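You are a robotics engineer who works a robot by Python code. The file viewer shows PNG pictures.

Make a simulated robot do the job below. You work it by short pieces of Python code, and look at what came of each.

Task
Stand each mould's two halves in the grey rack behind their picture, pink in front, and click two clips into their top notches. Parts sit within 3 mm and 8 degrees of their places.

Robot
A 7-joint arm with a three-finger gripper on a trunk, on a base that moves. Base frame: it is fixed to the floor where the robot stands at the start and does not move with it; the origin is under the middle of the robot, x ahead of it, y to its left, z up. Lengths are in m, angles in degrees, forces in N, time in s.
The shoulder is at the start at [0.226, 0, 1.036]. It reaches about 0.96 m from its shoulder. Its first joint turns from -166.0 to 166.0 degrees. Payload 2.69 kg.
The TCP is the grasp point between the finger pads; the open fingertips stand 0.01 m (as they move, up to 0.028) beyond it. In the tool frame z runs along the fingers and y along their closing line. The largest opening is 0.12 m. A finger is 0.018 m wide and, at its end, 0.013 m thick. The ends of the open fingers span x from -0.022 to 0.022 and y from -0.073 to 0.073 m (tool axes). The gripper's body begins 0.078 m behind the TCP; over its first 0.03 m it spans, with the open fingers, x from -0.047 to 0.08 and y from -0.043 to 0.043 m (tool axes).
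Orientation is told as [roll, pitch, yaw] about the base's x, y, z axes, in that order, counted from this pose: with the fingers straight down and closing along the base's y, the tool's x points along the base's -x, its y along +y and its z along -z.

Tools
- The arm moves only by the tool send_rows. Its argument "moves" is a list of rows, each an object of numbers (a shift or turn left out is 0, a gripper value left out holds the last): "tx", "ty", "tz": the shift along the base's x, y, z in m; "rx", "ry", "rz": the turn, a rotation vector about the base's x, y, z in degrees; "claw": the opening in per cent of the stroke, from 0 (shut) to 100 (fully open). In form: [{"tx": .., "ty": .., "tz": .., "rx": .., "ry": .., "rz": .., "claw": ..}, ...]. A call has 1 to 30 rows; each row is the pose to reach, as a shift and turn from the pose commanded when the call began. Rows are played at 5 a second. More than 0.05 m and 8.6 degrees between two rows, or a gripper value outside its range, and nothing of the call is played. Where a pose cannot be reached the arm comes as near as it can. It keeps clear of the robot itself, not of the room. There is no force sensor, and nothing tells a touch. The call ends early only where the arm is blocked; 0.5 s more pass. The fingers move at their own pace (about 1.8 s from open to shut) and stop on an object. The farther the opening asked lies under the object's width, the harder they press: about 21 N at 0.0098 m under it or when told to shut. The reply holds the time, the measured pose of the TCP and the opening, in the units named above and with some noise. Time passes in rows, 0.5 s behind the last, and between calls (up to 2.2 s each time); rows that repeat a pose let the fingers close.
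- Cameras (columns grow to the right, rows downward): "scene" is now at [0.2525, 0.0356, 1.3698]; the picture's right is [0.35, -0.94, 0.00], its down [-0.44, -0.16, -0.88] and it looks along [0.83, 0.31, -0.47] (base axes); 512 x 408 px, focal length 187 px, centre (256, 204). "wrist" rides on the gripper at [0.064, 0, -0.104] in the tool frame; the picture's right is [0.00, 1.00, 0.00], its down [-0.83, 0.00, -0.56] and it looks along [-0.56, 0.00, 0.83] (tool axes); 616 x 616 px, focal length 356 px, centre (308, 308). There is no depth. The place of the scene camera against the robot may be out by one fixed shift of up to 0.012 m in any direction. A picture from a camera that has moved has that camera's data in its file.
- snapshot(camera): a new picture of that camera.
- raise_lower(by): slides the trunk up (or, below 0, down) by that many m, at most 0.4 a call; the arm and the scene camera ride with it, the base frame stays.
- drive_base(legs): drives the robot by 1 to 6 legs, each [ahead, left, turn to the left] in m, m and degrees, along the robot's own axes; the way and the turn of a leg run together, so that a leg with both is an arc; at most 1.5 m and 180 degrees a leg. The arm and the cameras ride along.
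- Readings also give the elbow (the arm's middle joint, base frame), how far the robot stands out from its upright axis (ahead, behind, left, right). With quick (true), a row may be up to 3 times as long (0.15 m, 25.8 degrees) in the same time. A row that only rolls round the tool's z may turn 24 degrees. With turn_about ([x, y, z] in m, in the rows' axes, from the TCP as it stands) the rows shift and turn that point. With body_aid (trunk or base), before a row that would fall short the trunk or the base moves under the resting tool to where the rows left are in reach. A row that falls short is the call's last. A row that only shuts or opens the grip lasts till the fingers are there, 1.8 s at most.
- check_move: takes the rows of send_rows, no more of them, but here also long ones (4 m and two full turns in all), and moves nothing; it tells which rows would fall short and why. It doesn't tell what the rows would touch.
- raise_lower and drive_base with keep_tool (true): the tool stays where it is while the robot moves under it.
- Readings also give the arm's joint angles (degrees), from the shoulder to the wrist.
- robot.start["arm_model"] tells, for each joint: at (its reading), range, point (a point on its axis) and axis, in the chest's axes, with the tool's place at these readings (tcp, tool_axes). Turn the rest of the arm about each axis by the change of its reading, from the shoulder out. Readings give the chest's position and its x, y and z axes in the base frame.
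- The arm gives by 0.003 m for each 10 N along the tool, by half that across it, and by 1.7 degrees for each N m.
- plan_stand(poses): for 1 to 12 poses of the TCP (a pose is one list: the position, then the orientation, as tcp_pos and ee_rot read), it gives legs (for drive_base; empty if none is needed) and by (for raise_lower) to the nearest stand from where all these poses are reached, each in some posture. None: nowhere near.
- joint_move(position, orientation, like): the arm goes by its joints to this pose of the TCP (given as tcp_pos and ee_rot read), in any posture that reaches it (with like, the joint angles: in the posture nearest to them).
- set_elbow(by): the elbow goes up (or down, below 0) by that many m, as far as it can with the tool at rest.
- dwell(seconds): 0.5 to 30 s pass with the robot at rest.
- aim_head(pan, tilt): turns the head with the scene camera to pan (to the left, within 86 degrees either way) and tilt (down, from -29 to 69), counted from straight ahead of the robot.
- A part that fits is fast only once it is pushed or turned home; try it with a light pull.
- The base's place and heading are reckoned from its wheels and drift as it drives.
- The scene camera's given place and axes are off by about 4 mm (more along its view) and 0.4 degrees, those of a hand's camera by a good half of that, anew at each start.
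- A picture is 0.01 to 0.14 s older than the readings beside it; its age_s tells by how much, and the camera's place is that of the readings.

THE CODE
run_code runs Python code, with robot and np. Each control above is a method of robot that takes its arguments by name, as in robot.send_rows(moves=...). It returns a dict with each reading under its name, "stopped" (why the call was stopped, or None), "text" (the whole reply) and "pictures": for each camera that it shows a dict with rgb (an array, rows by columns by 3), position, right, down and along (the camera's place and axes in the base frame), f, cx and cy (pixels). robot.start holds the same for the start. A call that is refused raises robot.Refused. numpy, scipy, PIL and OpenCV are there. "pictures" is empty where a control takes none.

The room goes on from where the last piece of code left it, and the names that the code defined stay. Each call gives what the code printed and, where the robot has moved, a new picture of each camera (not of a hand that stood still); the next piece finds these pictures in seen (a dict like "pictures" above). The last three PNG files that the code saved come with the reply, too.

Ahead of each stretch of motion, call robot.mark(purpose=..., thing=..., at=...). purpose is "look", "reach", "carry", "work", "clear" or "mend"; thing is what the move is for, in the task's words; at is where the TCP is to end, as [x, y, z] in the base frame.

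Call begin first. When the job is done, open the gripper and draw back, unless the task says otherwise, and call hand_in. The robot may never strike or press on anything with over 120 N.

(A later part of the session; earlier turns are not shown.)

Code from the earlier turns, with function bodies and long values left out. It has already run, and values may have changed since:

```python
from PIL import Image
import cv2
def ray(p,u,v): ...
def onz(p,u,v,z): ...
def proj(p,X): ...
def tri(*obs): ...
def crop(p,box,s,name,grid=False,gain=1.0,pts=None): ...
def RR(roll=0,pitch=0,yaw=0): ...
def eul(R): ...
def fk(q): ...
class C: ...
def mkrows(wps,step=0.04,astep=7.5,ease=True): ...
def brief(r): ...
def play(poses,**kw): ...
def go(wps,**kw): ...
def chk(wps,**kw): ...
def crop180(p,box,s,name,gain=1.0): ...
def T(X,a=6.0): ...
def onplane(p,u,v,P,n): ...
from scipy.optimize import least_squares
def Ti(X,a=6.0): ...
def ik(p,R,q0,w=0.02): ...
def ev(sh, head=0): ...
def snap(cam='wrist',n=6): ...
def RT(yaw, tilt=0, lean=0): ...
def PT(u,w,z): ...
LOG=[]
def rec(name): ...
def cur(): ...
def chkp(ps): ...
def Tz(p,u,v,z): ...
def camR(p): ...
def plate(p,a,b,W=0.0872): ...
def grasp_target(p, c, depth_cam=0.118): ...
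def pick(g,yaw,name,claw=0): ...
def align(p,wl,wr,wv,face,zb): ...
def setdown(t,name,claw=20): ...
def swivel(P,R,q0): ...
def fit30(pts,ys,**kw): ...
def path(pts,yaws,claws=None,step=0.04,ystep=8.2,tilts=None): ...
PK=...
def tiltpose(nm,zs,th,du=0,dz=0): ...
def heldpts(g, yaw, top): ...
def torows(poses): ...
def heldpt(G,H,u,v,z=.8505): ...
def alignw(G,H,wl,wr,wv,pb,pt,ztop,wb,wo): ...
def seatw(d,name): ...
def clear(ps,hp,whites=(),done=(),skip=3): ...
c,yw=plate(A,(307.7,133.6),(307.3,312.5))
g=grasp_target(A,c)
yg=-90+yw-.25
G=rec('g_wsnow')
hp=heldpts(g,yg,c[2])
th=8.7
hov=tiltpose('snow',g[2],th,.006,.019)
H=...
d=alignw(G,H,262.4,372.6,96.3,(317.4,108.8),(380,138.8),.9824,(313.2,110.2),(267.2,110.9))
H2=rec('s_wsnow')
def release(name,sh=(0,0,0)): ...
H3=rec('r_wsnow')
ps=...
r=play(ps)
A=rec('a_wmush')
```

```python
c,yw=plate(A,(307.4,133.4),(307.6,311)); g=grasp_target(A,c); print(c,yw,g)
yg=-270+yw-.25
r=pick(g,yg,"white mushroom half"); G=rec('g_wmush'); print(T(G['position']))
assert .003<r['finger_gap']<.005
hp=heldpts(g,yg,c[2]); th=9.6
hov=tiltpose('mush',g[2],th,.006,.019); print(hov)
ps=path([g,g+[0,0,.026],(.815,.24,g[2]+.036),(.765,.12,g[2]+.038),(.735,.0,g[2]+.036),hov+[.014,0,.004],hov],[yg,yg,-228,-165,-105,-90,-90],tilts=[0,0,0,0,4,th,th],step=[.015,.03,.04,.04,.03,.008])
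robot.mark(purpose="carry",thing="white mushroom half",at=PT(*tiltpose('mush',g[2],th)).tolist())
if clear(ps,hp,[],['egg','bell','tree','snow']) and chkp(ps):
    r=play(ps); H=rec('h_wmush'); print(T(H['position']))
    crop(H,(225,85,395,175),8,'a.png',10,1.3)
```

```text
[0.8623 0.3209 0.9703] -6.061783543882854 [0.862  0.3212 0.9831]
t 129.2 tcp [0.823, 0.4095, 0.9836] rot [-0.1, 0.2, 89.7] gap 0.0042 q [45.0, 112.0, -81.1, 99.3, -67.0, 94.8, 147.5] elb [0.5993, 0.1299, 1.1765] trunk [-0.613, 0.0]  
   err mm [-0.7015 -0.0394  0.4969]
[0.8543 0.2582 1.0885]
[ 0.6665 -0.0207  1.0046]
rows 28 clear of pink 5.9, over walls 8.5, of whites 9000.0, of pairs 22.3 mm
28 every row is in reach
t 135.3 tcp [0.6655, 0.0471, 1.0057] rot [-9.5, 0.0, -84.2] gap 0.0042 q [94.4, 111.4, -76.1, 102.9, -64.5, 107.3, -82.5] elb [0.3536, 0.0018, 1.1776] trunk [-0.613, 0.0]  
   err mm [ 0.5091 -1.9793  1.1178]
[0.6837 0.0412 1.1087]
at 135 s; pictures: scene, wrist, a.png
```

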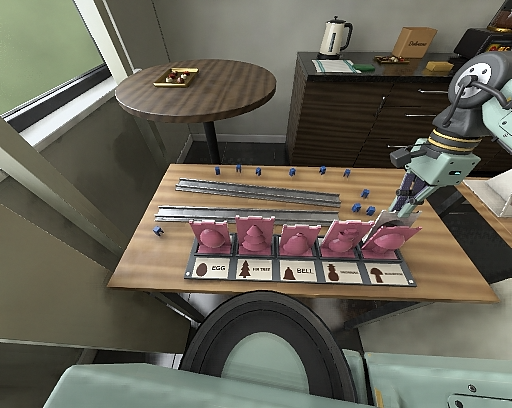

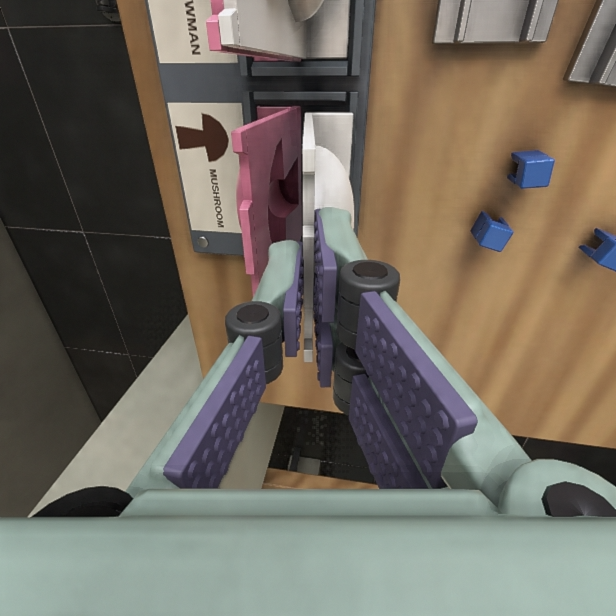

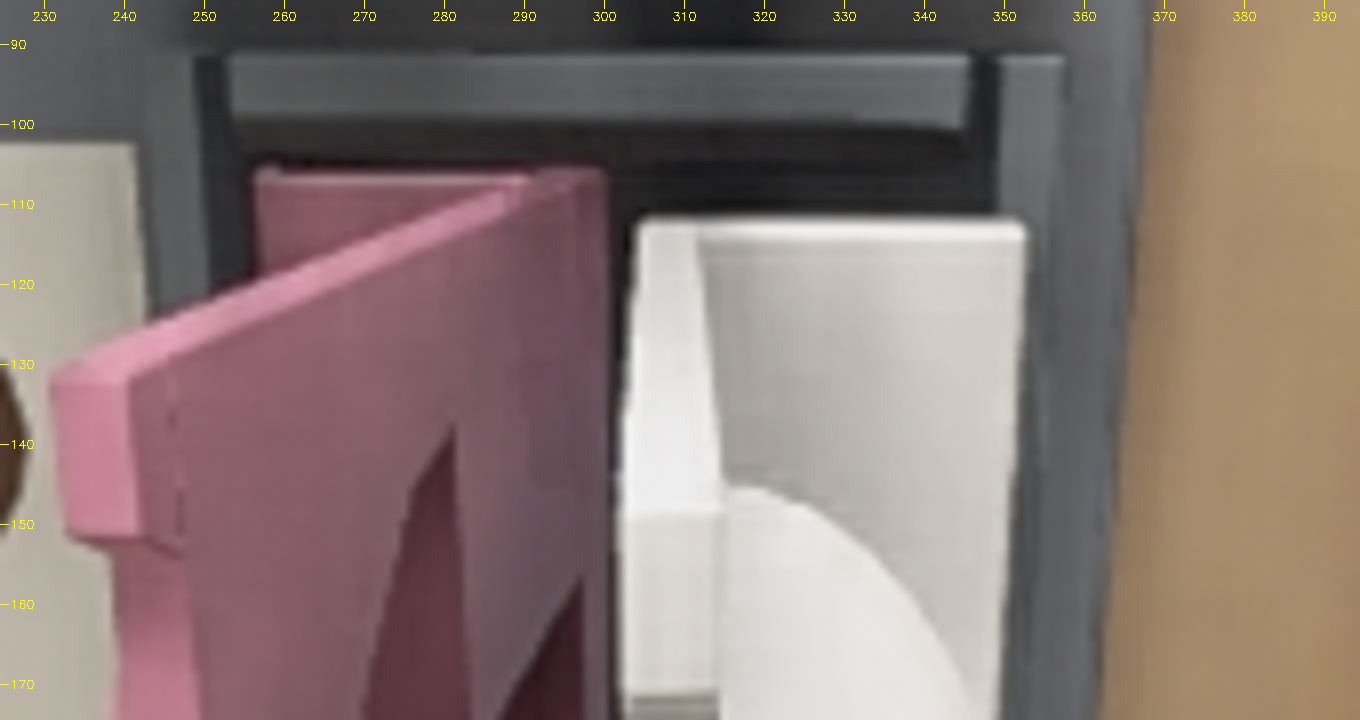

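```python
d=alignw(G,H,242,357.5,91.3,(300.2,105.5),(240.5,132),.9702,(304.3,111.5),(352.7,112))
assert -.009<d[0]<-.002 and abs(d[1])<.004 and -.024<d[2]<-.012
d[2]+=.001; d[1]+=.0003; d[0]+=.0002
r=seatw(d,"white mushroom half"); H2=rec('s_wmush'); print(T(H2['position']))
crop(H2,(215,85,385,225),6,'a.png',10,1.3)
crop(H,(460,130,616,280),8,'b.png',10,1.3)
```

```text
pocket u 0.6360 (outer 71.4) plate edge should be w 0.0222 
pink bottom [0.6352 0.0227 0.8505] top [0.6352 0.0225 0.9702] 
white bottom [0.6421 0.0213 0.8744] outer [0.6702 0.0211 0.8697]
shift [-0.0061  0.0011 -0.0192] gap to pink mm 0.7914877372239282
t 136.4 tcp [0.6595, 0.0491, 0.9892] rot [-9.6, 0.0, -84.2] gap 0.0042 q [95.5, 110.0, -77.1, 105.6, -65.7, 105.8, -81.6] elb [0.3476, 0.0002, 1.166] trunk [-0.613, 0.0]  
   err mm [ 0.545  -0.7438  3.3349]
[0.6785 0.0419 1.0901]
at 136 s; pictures: scene, wrist, a.png, b.png
```

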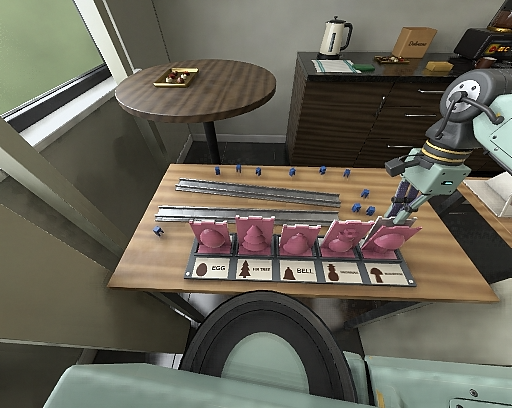

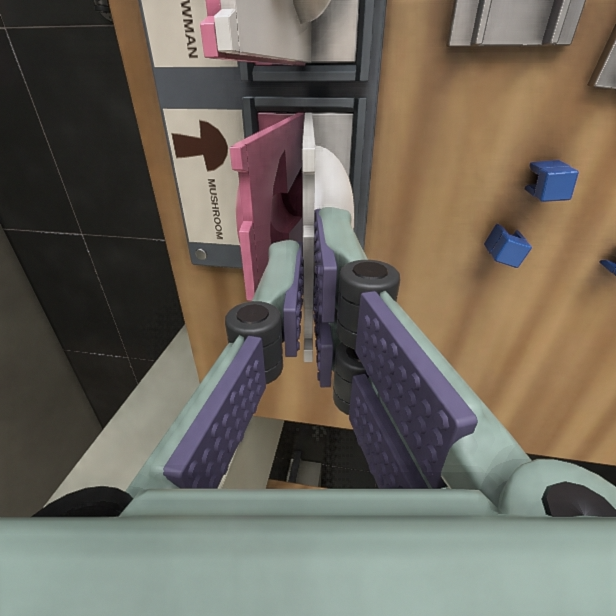

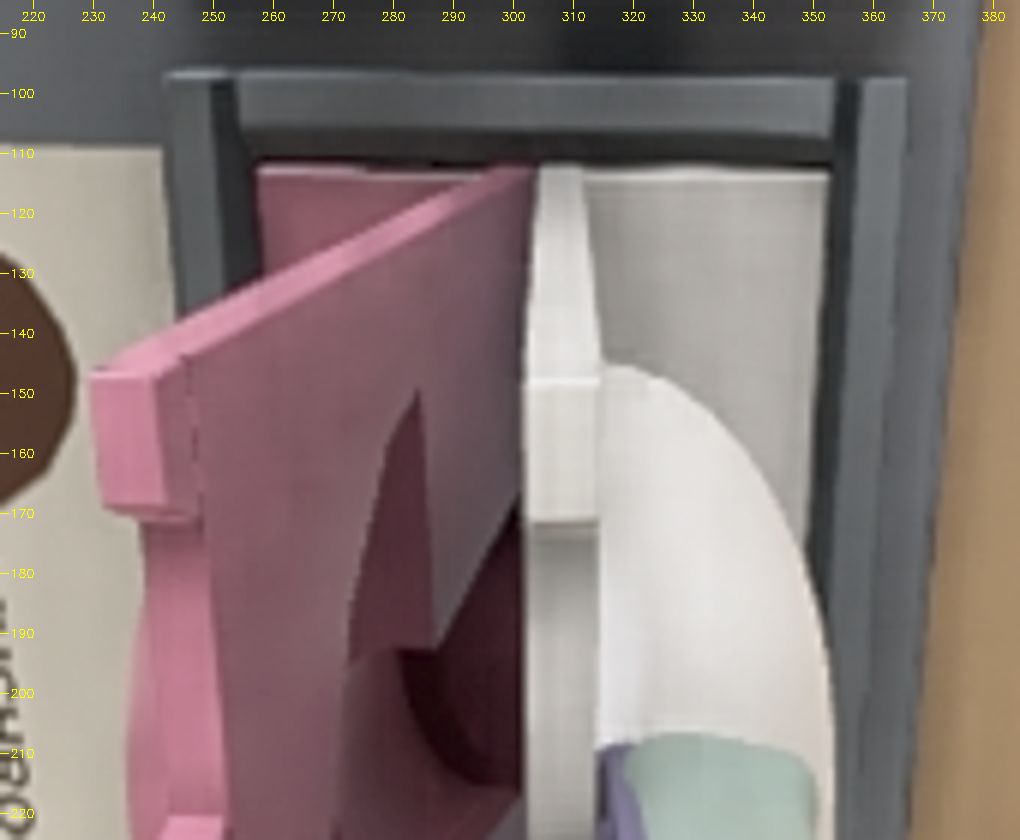

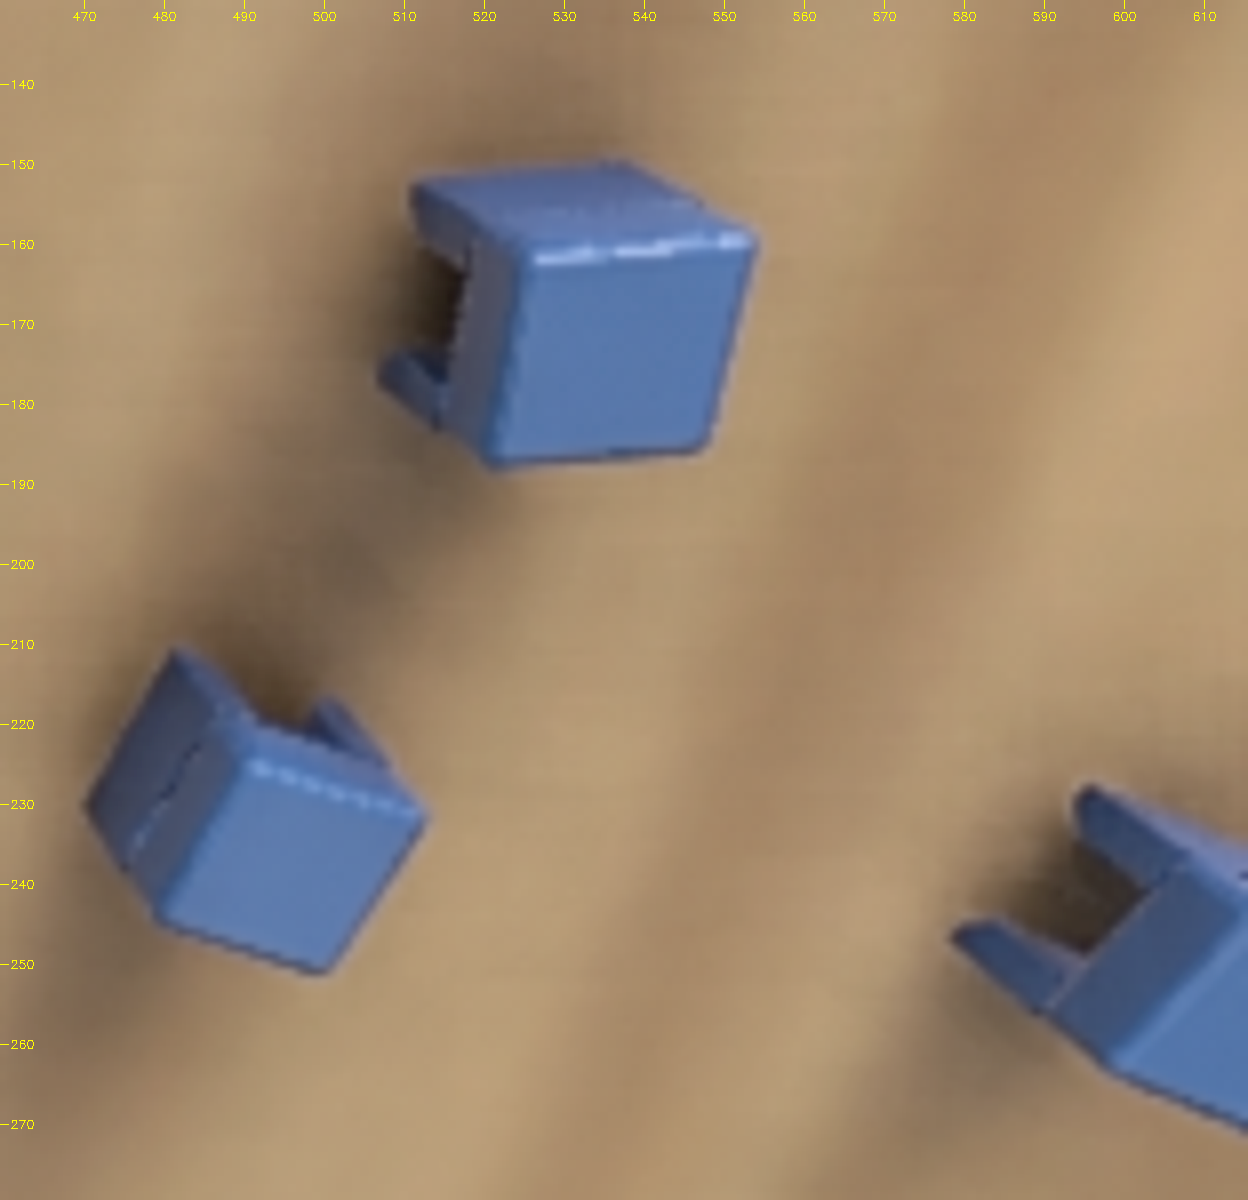

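```python
r=release("white mushroom half"); H3=rec('r_wmush')
crop(H3,(235,75,385,255),4,'a.png',10,1.3)
LD={p['name']:p for p in LOG}
crop(LD['W6'],(40,105,125,240),9,'b.png',10,1.5)
crop(LD['g_wegg'],(105,110,240,300),6,'c.png',10,1.5)
```

```text
t 138.9 tcp [0.6576, 0.0505, 1.0305] rot [-9.5, 0.1, -84.1] gap 0.0102 q [95.0, 111.7, -72.4, 102.1, -63.2, 110.8, -82.2] elb [0.3481, 0.0078, 1.1768] trunk [-0.613, 0.0]  
   err mm [ 0.634   0.8653 -0.3651]
at 139 s; pictures: scene, wrist, a.png, b.png, c.png
```

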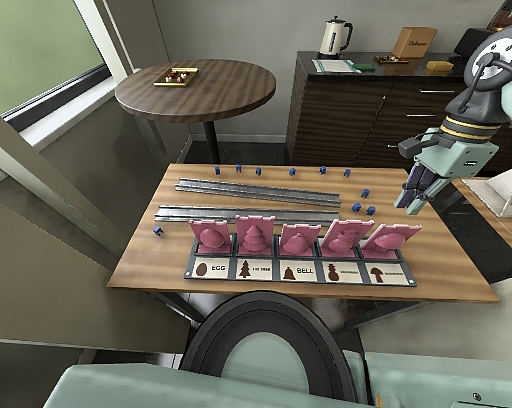

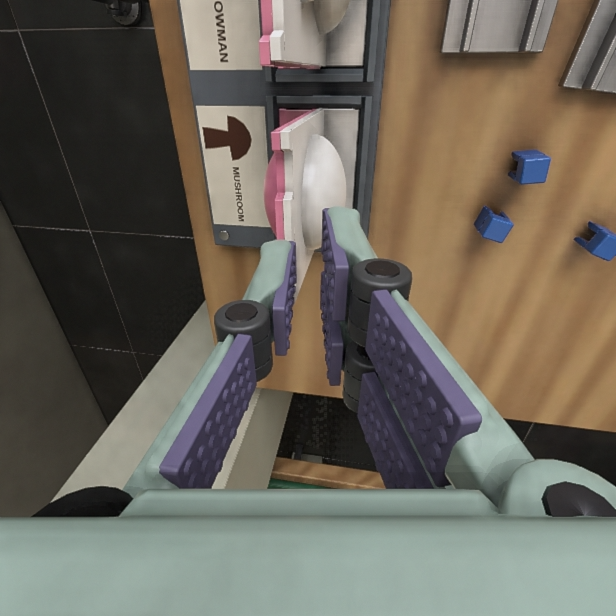

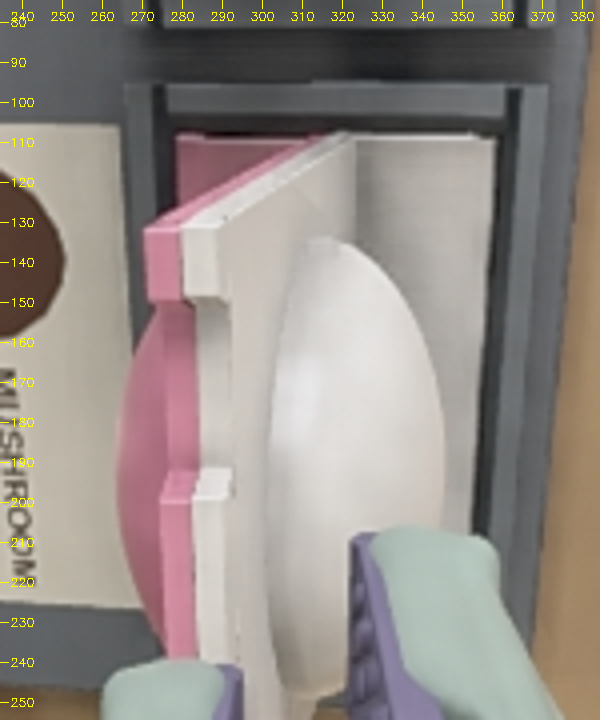

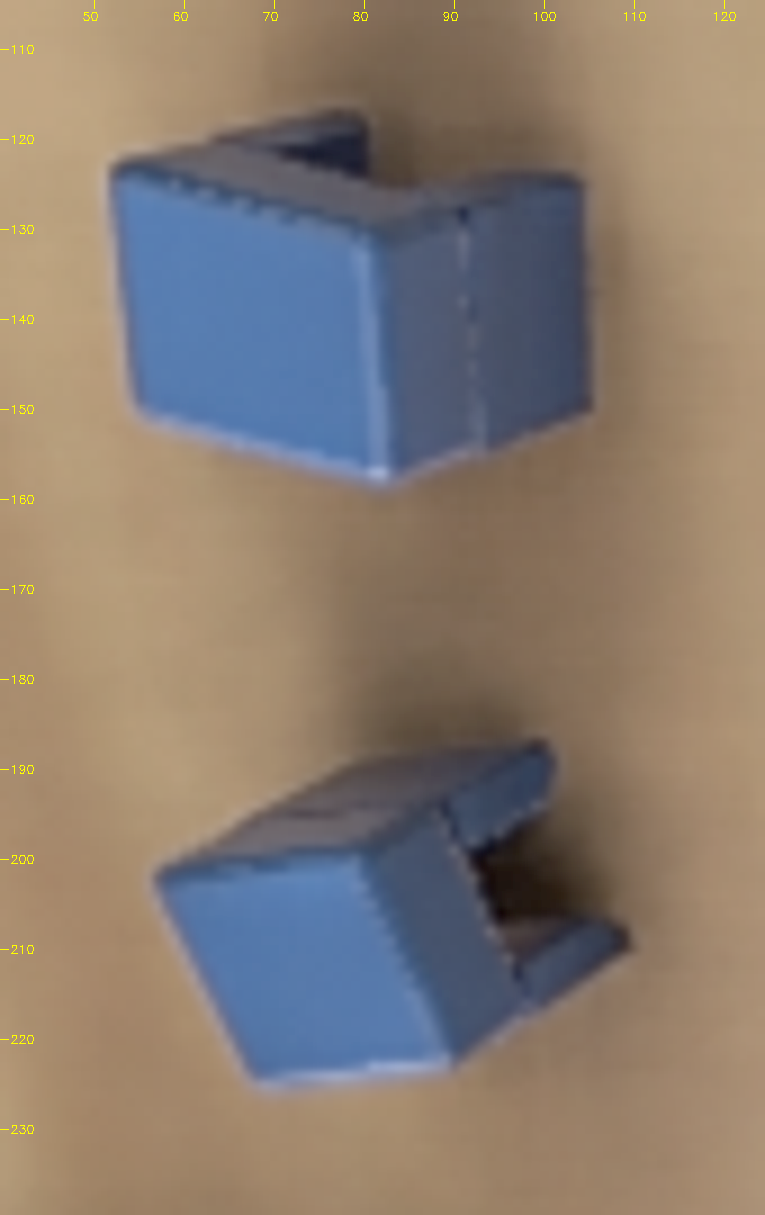

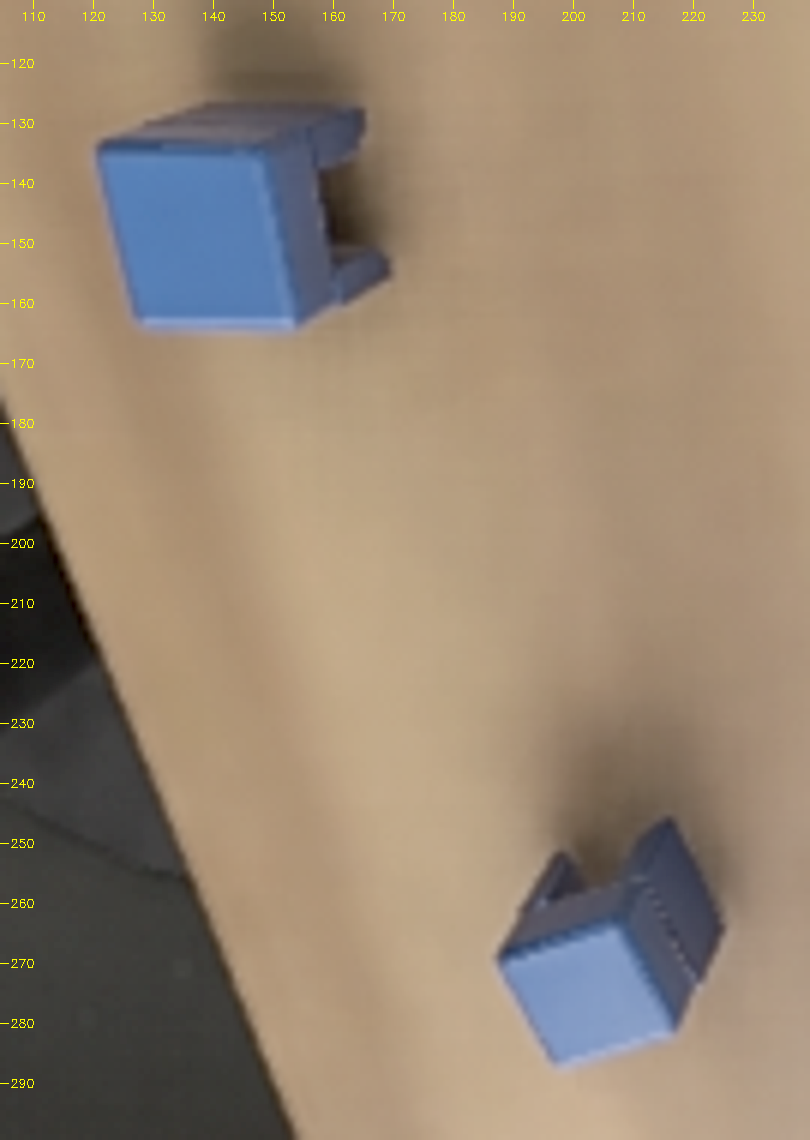

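```python
from scipy.optimize import minimize
def bluemask(rgb):
    a=rgb.astype(float)+3; s=a.sum(2)
    return np.clip(((a[...,2]-a[...,0])/s+0.13)/0.26,0,1)
ZT=.8450
def clipboxes(u,w,yaw,D,z0=None):
    A,B,Hh,Lg,Tk=D   # along slot, across legs, height, leg length, leg thickness
    z0=ZT if z0 is None else z0
    a=np.radians(yaw);e=np.array([np.cos(a),np.sin(a),0]);f=np.array([-np.sin(a),np.cos(a),0]) # e: across the legs
    out=[[(x,z) for x in(-B/2,B/2) for z in(Lg,Hh)]]
    for s in(-1,1): out.append([(s*B/2,0),(s*(B/2-Tk+.002),0),(s*(B/2-Tk),.004),(s*(B/2-Tk),Lg),(s*B/2,Lg)])
    return [np.array([Ti(np.array([u,w,z0+z])+e*x+f*y) for x,z in o for y in(-A/2,A/2)]) for o in out]
def render(p,boxes,x0,y0,n,ss=4):
    im=np.zeros((n*ss,n*ss),np.uint8)
    for b in boxes:
        q=(proj(p,b)-[x0,y0]+.5)*ss-.5
        h=cv2.convexHull(np.round(q*16).astype(np.int32)); cv2.fillConvexPoly(im,h,255,cv2.LINE_AA,4)
    return cv2.resize(im,(n,n),interpolation=cv2.INTER_AREA)/255.
def window(p,u,w,z=.858):
    c=proj(p,PT(u,w,z)); dep=(PT(u,w,z)-p['position'])@p['along']; n=int(355*.06/dep)
    x0,y0=int(c[0]-n/2),int(c[1]-n/2)
    if 'bm' not in p: p['bm']=bluemask(p['rgb'])
    M=np.zeros((n,n));V=np.zeros((n,n))
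    xa,ya,xb,yb=max(x0,0),max(y0,0),min(x0+n,616),min(y0+n,616)
    if xb<=xa or yb<=ya: return None
    M[ya-y0:yb-y0,xa-x0:xb-x0]=p['bm'][ya:yb,xa:xb];V[ya-y0:yb-y0,xa-x0:xb-x0]=1
    return x0,y0,n,M,V
def resid(p,win,u,w,yaw,D,z0=None,sig=.8):
    x0,y0,n,M,V=win; Rr=render(p,clipboxes(u,w,yaw,D,z0),x0,y0,n)
    near=cv2.dilate((Rr>.1).astype(np.uint8),np.ones((9,9),np.uint8))
    return (cv2.GaussianBlur(Rr-M,(0,0),sig)*V*near).ravel()
def fitclip(p,u,w,D,yaws=range(0,180,15),z0=None):
    win=window(p,u,w);x0,y0,n,M,V=win
    lab,cc=cv2.connectedComponents((M>.75).astype(np.uint8))
    best=None
    for k in range(1,lab):
        yy,xx=np.nonzero(cc==k)
        if len(xx)>n*n*.04:
            dd=np.hypot(xx.mean()-n/2,yy.mean()-n/2)
            if best is None or dd<best[0]: best=(dd,xx.mean()+x0,yy.mean()+y0)
    u,w,_=Tz(p,best[1],best[2],.860); win=window(p,u,w)
    res=[]
    for y in yaws:
        f=lambda x:resid(p,win,u+x[0]*1e-3,w+x[1]*1e-3,y+x[2]*4,D,z0)
        s=least_squares(lambda x:f(x-10),[10,10,10.],diff_step=.02,max_nfev=15); x=s.x-10
        res.append((s.cost,u+x[0]*1e-3,w+x[1]*1e-3,(y+x[2]*4+90)%180-90))
    res.sort(); alt=[q for q in res if abs((q[3]-res[0][3]+90)%180-90)>30]
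    return np.array(res[0][1:]),res[0][0],(alt[0][0] if alt else None)
D=np.array([.016,.017,.026,.016,.004])
views=[('W6',.778,-.012),('W6',.763,-.052),('s_wmush',.778,-.012),('s_wmush',.763,-.052),('g_wegg',.96,.39),('g_wegg',.95,.47),('W5',.778,-.012),('h_wmush',.763,-.052)]
F=[]
for n,u,w in views:
    x,cst,alt=fitclip(LD[n],u,w,D); F.append(x); print(n,x,round(cst,1),round(alt,1))
```

```text
W6 [  0.7805  -0.0101 -77.0038] 48.6 100.9
W6 [  0.7691  -0.0514 -11.0803] 43.8 156.8
s_wmush [  0.7804  -0.0108 -85.1923] 33.0 130.5
s_wmush [  0.7691  -0.052  -17.5974] 21.3 100.1
g_wegg [ 0.965   0.3931 87.8343] 49.4 105.2
g_wegg [ 0.9503  0.4732 14.5914] 31.6 88.9
W5 [  0.7804  -0.0093 -76.9917] 31.9 66.5
h_wmush [  0.769   -0.0504 -16.8788] 18.0 78.0
at 139 s; pictures: none, as the robot has not moved
```

```python
def bluemask(rgb):
    a=rgb.astype(float); 
    d=a[...,2]-a[...,0]*.92
    # local contrast: wood is about -60, clip about +20..+100
    s=a.sum(2)+10
    return np.clip((d/s+0.10)/0.20,0,1)
for p in LOG: p.pop('bm',None)
obs=[('W6',0),('W6',1),('s_wmush',0),('s_wmush',1),('W5',0),('W5',1),('h_wmush',0),('h_wmush',1),('g_wegg',2),('g_wegg',3),('a_wegg',2),('a_wegg',3)]
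C0=np.array([[.7805,-.0105,-81],[.769,-.0515,-15],[.965,.393,88],[.9503,.473,15]])
wins=[window(LD[n],*C0[k,:2]) for n,k in obs]; vs=sorted(set(n for n,k in obs))
def unpack(x):
    x=x-10
    return D+x[:5]*1e-3,.845+x[5]*1e-3,C0+x[6:18].reshape(4,3)*[1e-3,1e-3,3],x[18:].reshape(-1,2)*1e-3
def fj(x):
    Dd,z0,Cc,off=unpack(x)
    return np.concatenate([resid(LD[n],wn,*(Cc[k,:2]+off[vs.index(n)]),Cc[k,2],Dd,z0) for (n,k),wn in zip(obs,wins)]+[off.ravel()*1e3*1.5])
s=least_squares(fj,np.full(18+2*len(vs),10.),diff_step=.015,max_nfev=25); Dd,z0,Cc,off=unpack(s.x); print(s.cost,Dd,z0,'\n',Cc,'\n',off*1e3)
def overlay(items,name,sz=300):
    tiles=[]
    for p,x,Dd,z0 in items:
        x0,y0,n,M,V=window(p,x[0],x[1],z0+.013); im=np.array(Image.fromarray(p['rgb']).crop((x0,y0,x0+n,y0+n)).resize((sz,sz),Image.BICUBIC)); im=np.ascontiguousarray((255*(im/255.)**.7).astype(np.uint8))
        for b in clipboxes(*x,Dd,z0):
            q=(proj(p,b)-[x0,y0]+.5)*sz/n-.5; cv2.polylines(im,[cv2.convexHull(np.round(q*16).astype(np.int32))],True,(255,255,0),1,cv2.LINE_AA,4)
        tiles.append(im)
    while len(tiles)%4 and len(tiles)>4: tiles.append(tiles[0]*0)
    Image.fromarray(np.vstack([np.hstack(tiles[i:i+4]) for i in range(0,len(tiles),4)])).save(name)
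overlay([(LD[n],np.r_[Cc[k,:2]+off[vs.index(n)],Cc[k,2]],Dd,z0) for n,k in obs[:4]+obs[8:]],'a.png',340)
```

```text
60.3450052045614 [0.0151 0.0155 0.0273 0.0145 0.0036] 0.8422621751858728 
 [[  0.7817  -0.0098 -82.2633]
 [  0.7702  -0.0514 -14.69  ]
 [  0.9657   0.3933  83.8158]
 [  0.9507   0.4742  14.1085]] 
 [[ 0.2246  0.8886]
 [ 0.2877  0.138 ]
 [-0.3571  0.196 ]
 [ 0.3424 -0.2463]
 [-0.385   0.2426]
 [-0.2139 -1.3935]]
at 139 s; pictures: a.png
```

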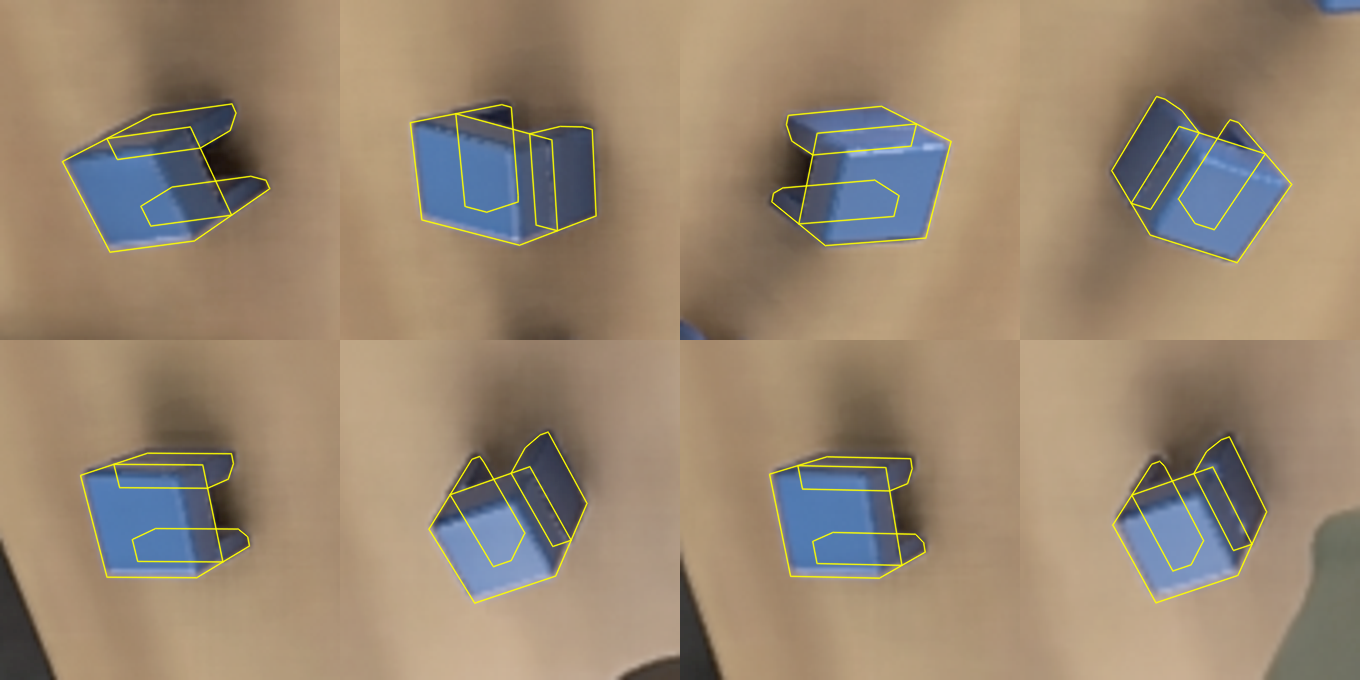

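```python
D=Dd.copy(); ZT=z0
LD={p['name']:p for p in LOG}
cv={0:[('r_wmush',.781,-.01)],1:[('r_wmush',.77,-.051)],2:[('r_wmush',.85,-.062),('a_wsnow',.85,-.062)],3:[('a_wsnow',.955,-.02),('g_wsnow',.955,-.02)],4:[('a_wtree',.968,.068),('g_wtree',.968,.068)],5:[('a_wsnow',.952,.19),('a_wtree',.952,.19),('g_wsnow',.952,.19)],6:[('a_wmush',.95,.317),('g_wmush',.95,.317)],7:[('a_wmush',.965,.393)],8:[('g_wegg',.95,.474)],9:[('g_ptree',.671,.602),('a_ptree',.671,.602)]}
CL={};items=[]
for k,vv in cv.items():
    xs=[]
    for n,u,w in vv:
        try:
            x,cst,alt=fitclip(LD[n],u,w,D); print(k,n,x,round(cst,1),round(alt,1),proj(LD[n],PT(x[0],x[1],.86)).round()); xs.append(x)
            if len(xs)==1: items.append((LD[n],x,D,ZT))
        except Exception as e: print(k,n,'fail',e)
    if xs: CL[k]=xs[0]
overlay(items,'a.png',280)
p=LD['a_pbell']
print([round(Tz(p,308,v,z)[1]-.2316,4) for v,z in[(124.5,.9566),(142.5,.9566),(188,.9506),(196.3,.9566),(257.6,.9566),(286.7,.9506),(296,.9566),(306.5,.9566)]])
```

```text
0 r_wmush [  0.7825  -0.0097 -82.2352] 4.7 67.6 [530. 168.]
1 r_wmush [  0.7708  -0.0513 -15.044 ] 2.9 39.8 [494. 226.]
2 r_wmush [ 0.8473 -0.0595 72.2886] 3.3 67.4 [602. 243.]
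2 a_wsnow [ 0.8476 -0.0619 70.0132] 0.9 13.4 [330. 412.]
3 a_wsnow [  0.9537  -0.017  -89.9704] 203.0 215.3 [425. 378.]
3 g_wsnow [  0.951   -0.0188 -89.9518] 236.6 257.1 [435. 407.]
4 a_wtree [ 0.9658  0.0649 23.7347] 4.2 36.9 [130. 143.]
4 g_wtree [ 0.9677  0.0645 23.5772] 3.8 57.9 [103. 151.]
5 a_wsnow [  0.9524   0.1818 -55.7501] 3.3 35.7 [443. 195.]
5 a_wtree [  0.9518   0.1843 -52.5459] 5.3 27.1 [195. 282.]
5 g_wsnow [  0.951    0.1818 -54.6997] 4.9 50.9 [462. 210.]
6 a_wmush [ 0.9512  0.3155 53.3347] 2.0 34.6 [188. 183.]
6 g_wmush [ 0.9499  0.3155 52.6055] 3.1 52.8 [169. 198.]
7 a_wmush [ 0.9666  0.3936 82.6006] 2.9 37.3 [197. 278.]
8 g_wegg [ 0.9511  0.4741 13.5186] 4.2 58.2 [206. 270.]
9 g_ptree [  0.6725   0.6018 -24.2264] 4.1 28.2 [211. 128.]
9 a_ptree [  0.6731   0.6024 -24.2334] 3.0 16.4 [225. 119.]
[np.float64(0.0436), np.float64(0.037), np.float64(0.0171), np.float64(0.015), np.float64(-0.0149), np.float64(-0.0348), np.float64(-0.037), np.float64(-0.0436)]
at 139 s; pictures: a.png
```

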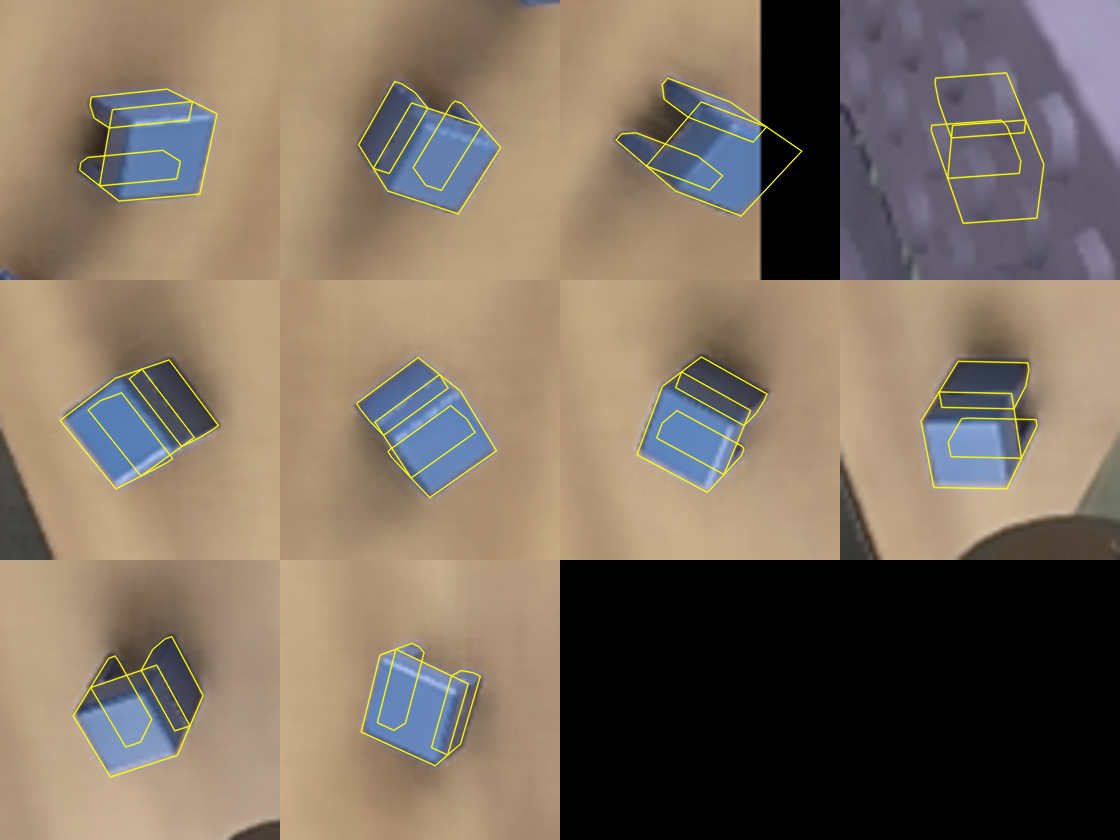

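```python
CL[0]=np.array([.782,-.0098,-82.2]);CL[1]=np.array([.7704,-.0513,-15]);CL[2]=np.array([.8473,-.060,71.5]);CL[4]=np.array([.9667,.0650,23.6]);CL[5]=np.array([.9518,.183,-54.5]);CL[6]=np.array([.9505,.316,53]);CL[7]=np.array([.966,.3937,83.3]);CL[9]=np.array([.6728,.603,-24.2])
ZG=.884
x=CL[1];yg=x[2]-90
robot.mark(purpose="reach",thing="clip",at=PT(x[0],x[1],ZG).tolist())
ps=path([cur(),(.725,-.04,1.01),(x[0],x[1],.945),(x[0],x[1],.905),(x[0],x[1],ZG)],[-90,-97,yg,yg,yg],tilts=[9.6,4,0,0,0],claws=[28]*5,step=[.04,.035,.022,.011])
chkp(ps); r=play(ps+[(ps[-1][0],ps[-1][1],0)]); G=rec('g_c1'); print(T(G['position']))
crop(G,(238,180,378,320),8,'a.png',10,1.4)
```

```text
8 every row is in reach
t 141.6 tcp [0.7728, 0.0298, 0.8856] rot [0.0, -0.1, -99.0] gap 0.0166 q [84.2, 100.8, -87.2, 95.6, -79.0, 91.7, -68.9] elb [0.413, -0.0112, 1.1022] trunk [-0.613, 0.0]  
   err mm [1.258  0.2902 1.6   ]
[0.7888 0.0103 0.9898]
at 142 s; pictures: scene, wrist, a.png
```

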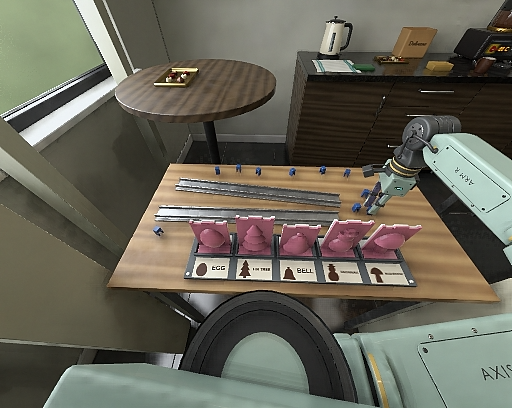

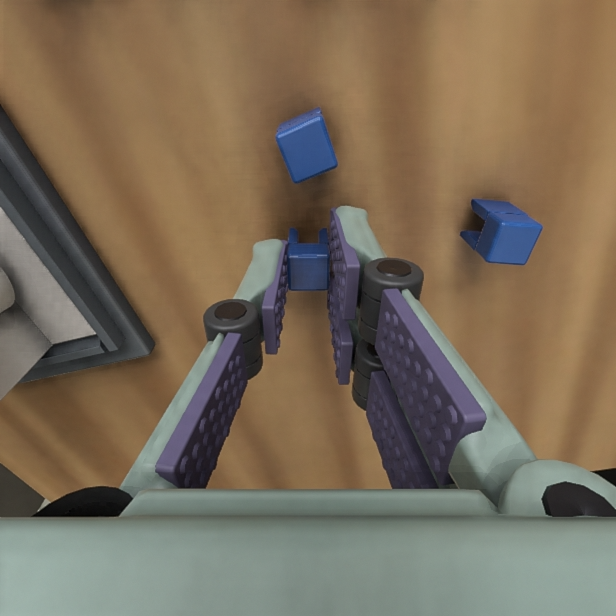

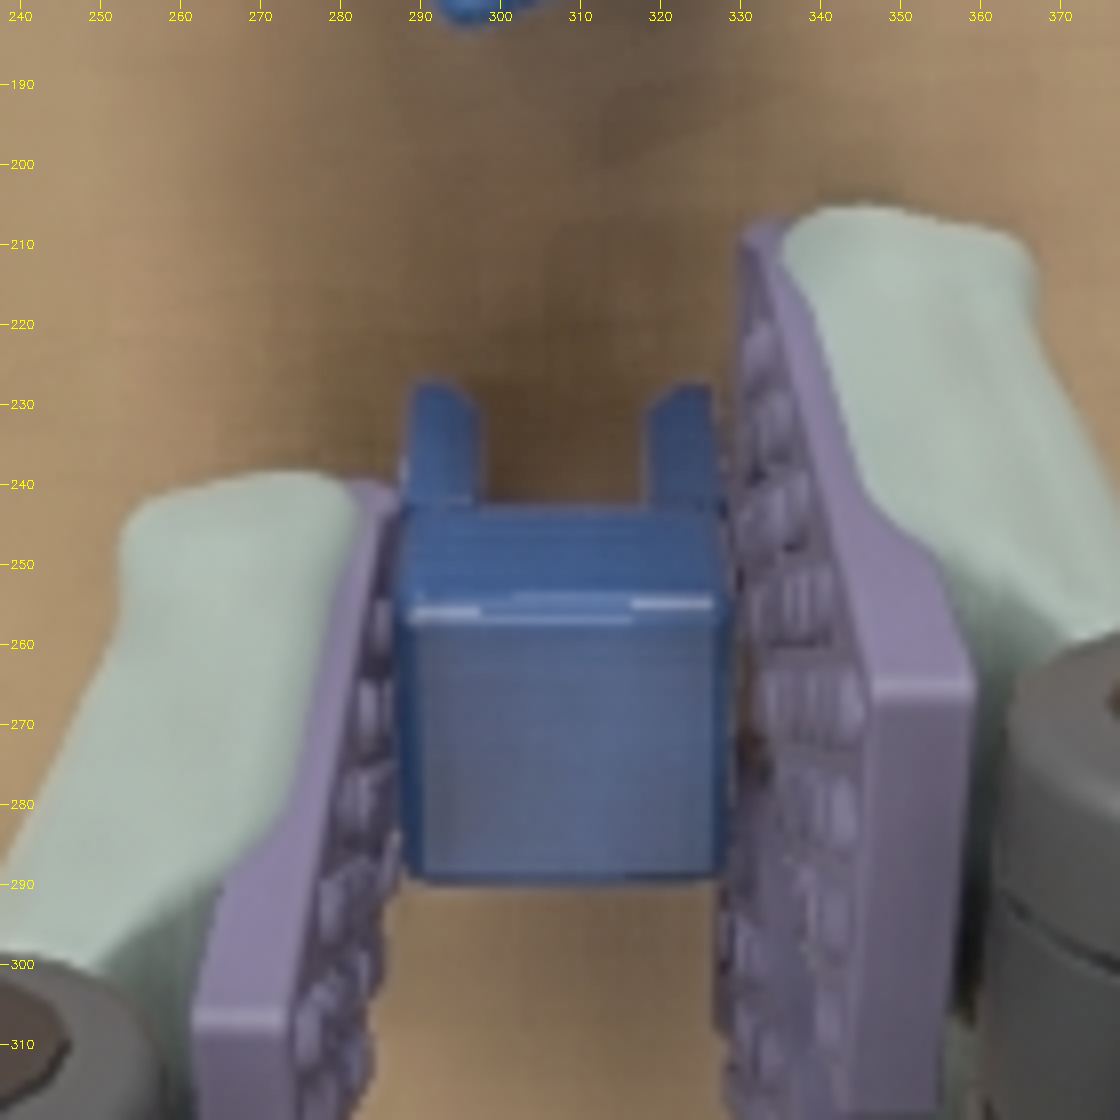

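```python
PU=dict(mush=.6358,snow=.6358,bell=.6365,tree=.6360,egg=.6358)
def carryclip(nm,side,yg,wc=None,mid=None):
    top=PK[nm][2]; w=(PK[nm][1] if wc is None else wc)+side*.026; u=PU[nm]; zh=top+.050; c0=cur(); zt=max(zh+.012,mid or 0)
    robot.mark(purpose="carry",thing="clip",at=PT(u,w,top+.022).tolist())
    f=lambda a:c0[:2]+(np.array([u,w])-c0[:2])*a
    L=np.linalg.norm(f(1)-f(0)); a2=1-min(.5,.085/L); a3=1-min(.15,.022/L)
    ps=path([c0,c0+[0,0,.025],(*f(a2),zt-.004),(*f(a3),zt),(u,w,zh)],[yg,yg,yg+(-90-yg)*.8,-90,-90],step=[.018,.042,.035,.014])
    chkp(ps); return play(ps)
r=carryclip('mush',-1,yg); H=rec('h_c1'); print(T(H['position']))
crop(H,(258,130,358,310),7,'a.png',10,1.3)
```

```text
8 every row is in reach
t 143.6 tcp [0.6369, 0.0199, 1.0196] rot [0.2, 0.1, -83.9] gap 0.0166 q [104.1, 106.4, -68.2, 106.8, -67.1, 104.9, -87.0] elb [0.2914, -0.0023, 1.1501] trunk [-0.613, 0.0]  
   err mm [-0.2985 -0.115  -0.6   ]
[0.6346 0.0157 1.1239]
at 144 s; pictures: scene, wrist, a.png
```

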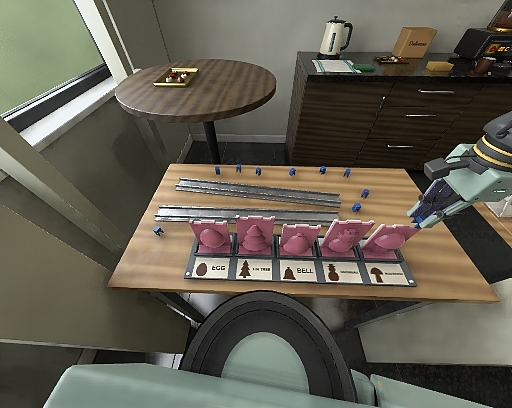

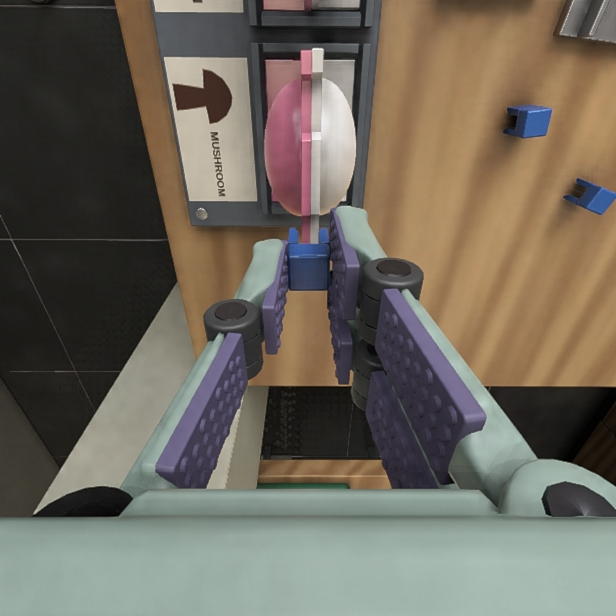

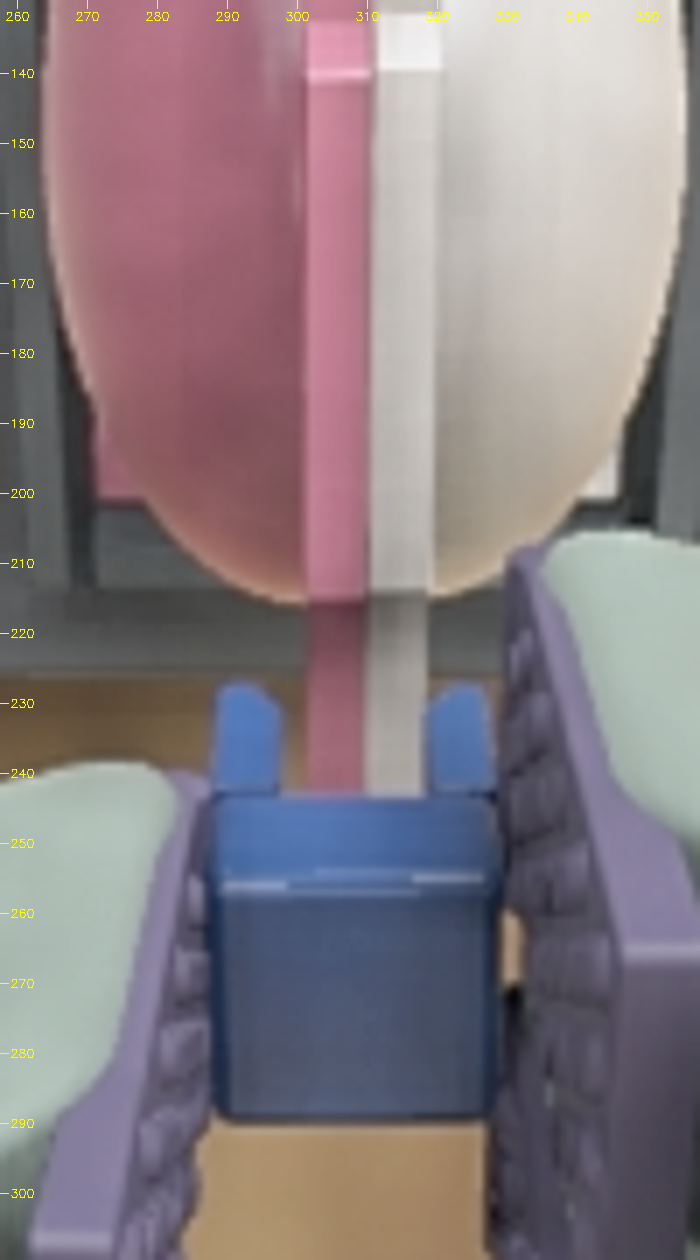

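```python
def clipshift(G,H,nm,side,tip,paircol,tabv):
    top=PK[nm][2]
    X=heldpt(G,H,*tip,z=G['position'][2]-.147); X[1]-=.0078
    Pu=Tz(H,*paircol,top-.006)
    ws=[Tz(H,paircol[0],v,top)[1] for v in tabv]
    wn=np.mean(ws)+side*.026 if len(ws)==2 else ws[0]+side*.011
    if len(ws)==2: print('tab width mm',abs(ws[0]-ws[1])*1e3)
    d=np.array([Pu[0]-X[0],wn-X[1],(top-.006-.016)-X[2]]); print('clip tip',X,'shift',d); return d
def press(d,over=.005):
    c0=cur();t=c0+d
    robot.mark(purpose="work",thing="clip",at=PT(t[0],t[1],t[2]-over).tolist())
    return go([(PT(t[0],t[1],c0[2]-.005),None,None,.006),(PT(t[0],t[1],t[2]+.010),None,None,.005),(PT(t[0],t[1],t[2]-over),None,None,.004)])
d=clipshift(G,H,'mush',-1,(307.9,227.3),(309.7,230),(140,214.7))
assert np.abs(d[:2]).max()<.003
r=press(d,.004); S1=rec('p_c1'); print(T(S1['position']), 'seat cam z',H['position'][2]+d[2])
crop(S1,(258,130,358,330),7,'a.png',10,1.3)
```

```text
tab width mm 30.161905106902573
clip tip [ 0.635  -0.0481  0.9766] shift [ 0.0009  0.0003 -0.0284]
t 145.5 tcp [0.6379, 0.0197, 0.9932] rot [0.3, 0.0, -84.0] gap 0.0166 q [104.6, 104.6, -71.0, 109.4, -69.4, 102.2, -86.3] elb [0.2869, -0.0059, 1.1379] trunk [-0.613, 0.0]  
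   err mm [-0.1549 -0.6831  5.37  ]
[0.635  0.0163 1.0986] seat cam z 1.0955300472242082
at 146 s; pictures: scene, wrist, a.png
```

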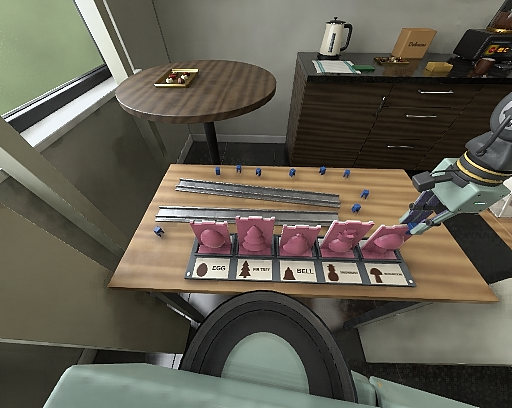

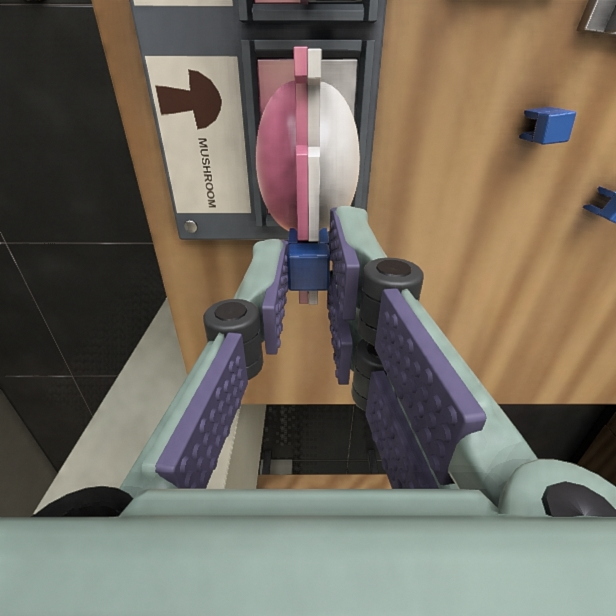

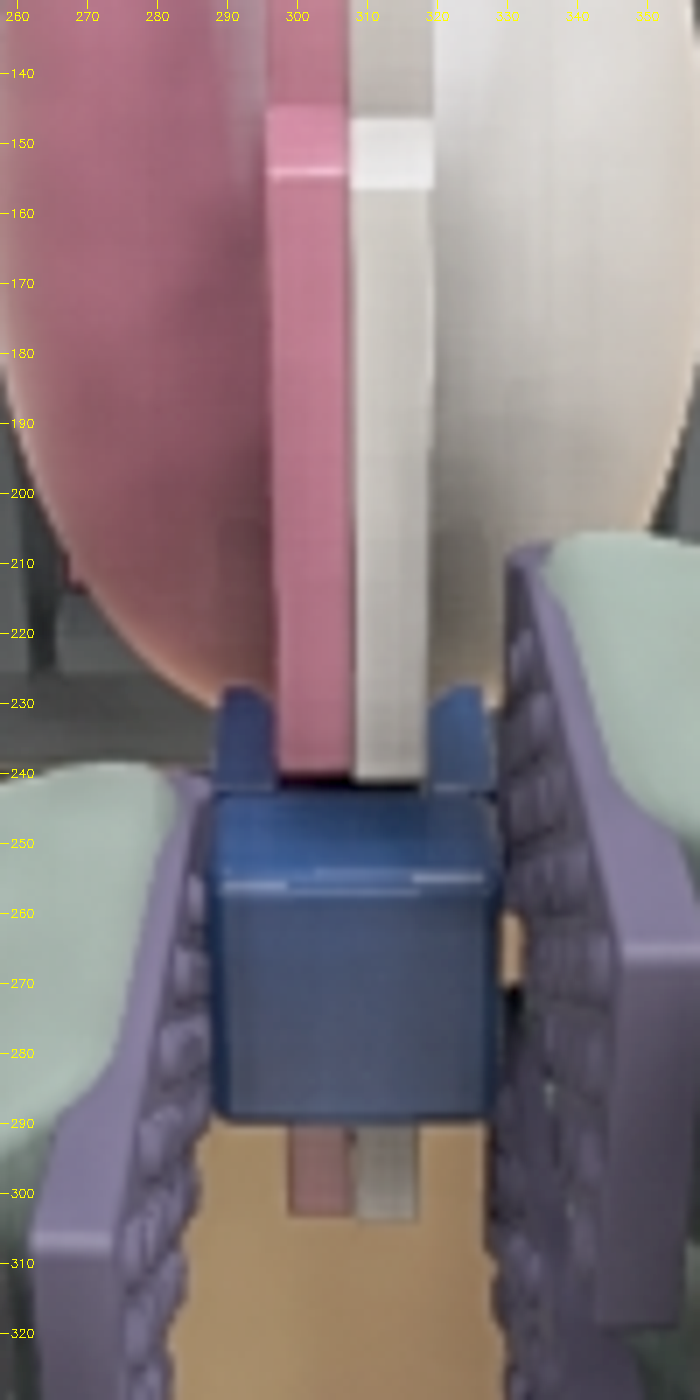

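```python
def depth(p,va,vb,W=.0872,col=302):
    c,_=plate(p,(col,va),(col,vb),W); return p['position'][2]-c[2]
crop(S1,(278,35,338,95),8,'a.png',10,1.2)
print('pink',depth(S1,46.3,303.3),'white',depth(S1,48.5,304.2),'tab',depth(S1,154,240,.030))
print('hover',H['position'][2]-PK['mush'][2],depth(H,140,214.7,.030))
```

```text
pink 0.12563100424260376 white 0.12571017797811812 tab 0.12480294309132145
hover 0.15369999999999995 0.15286319840503748
at 146 s; pictures: a.png
```

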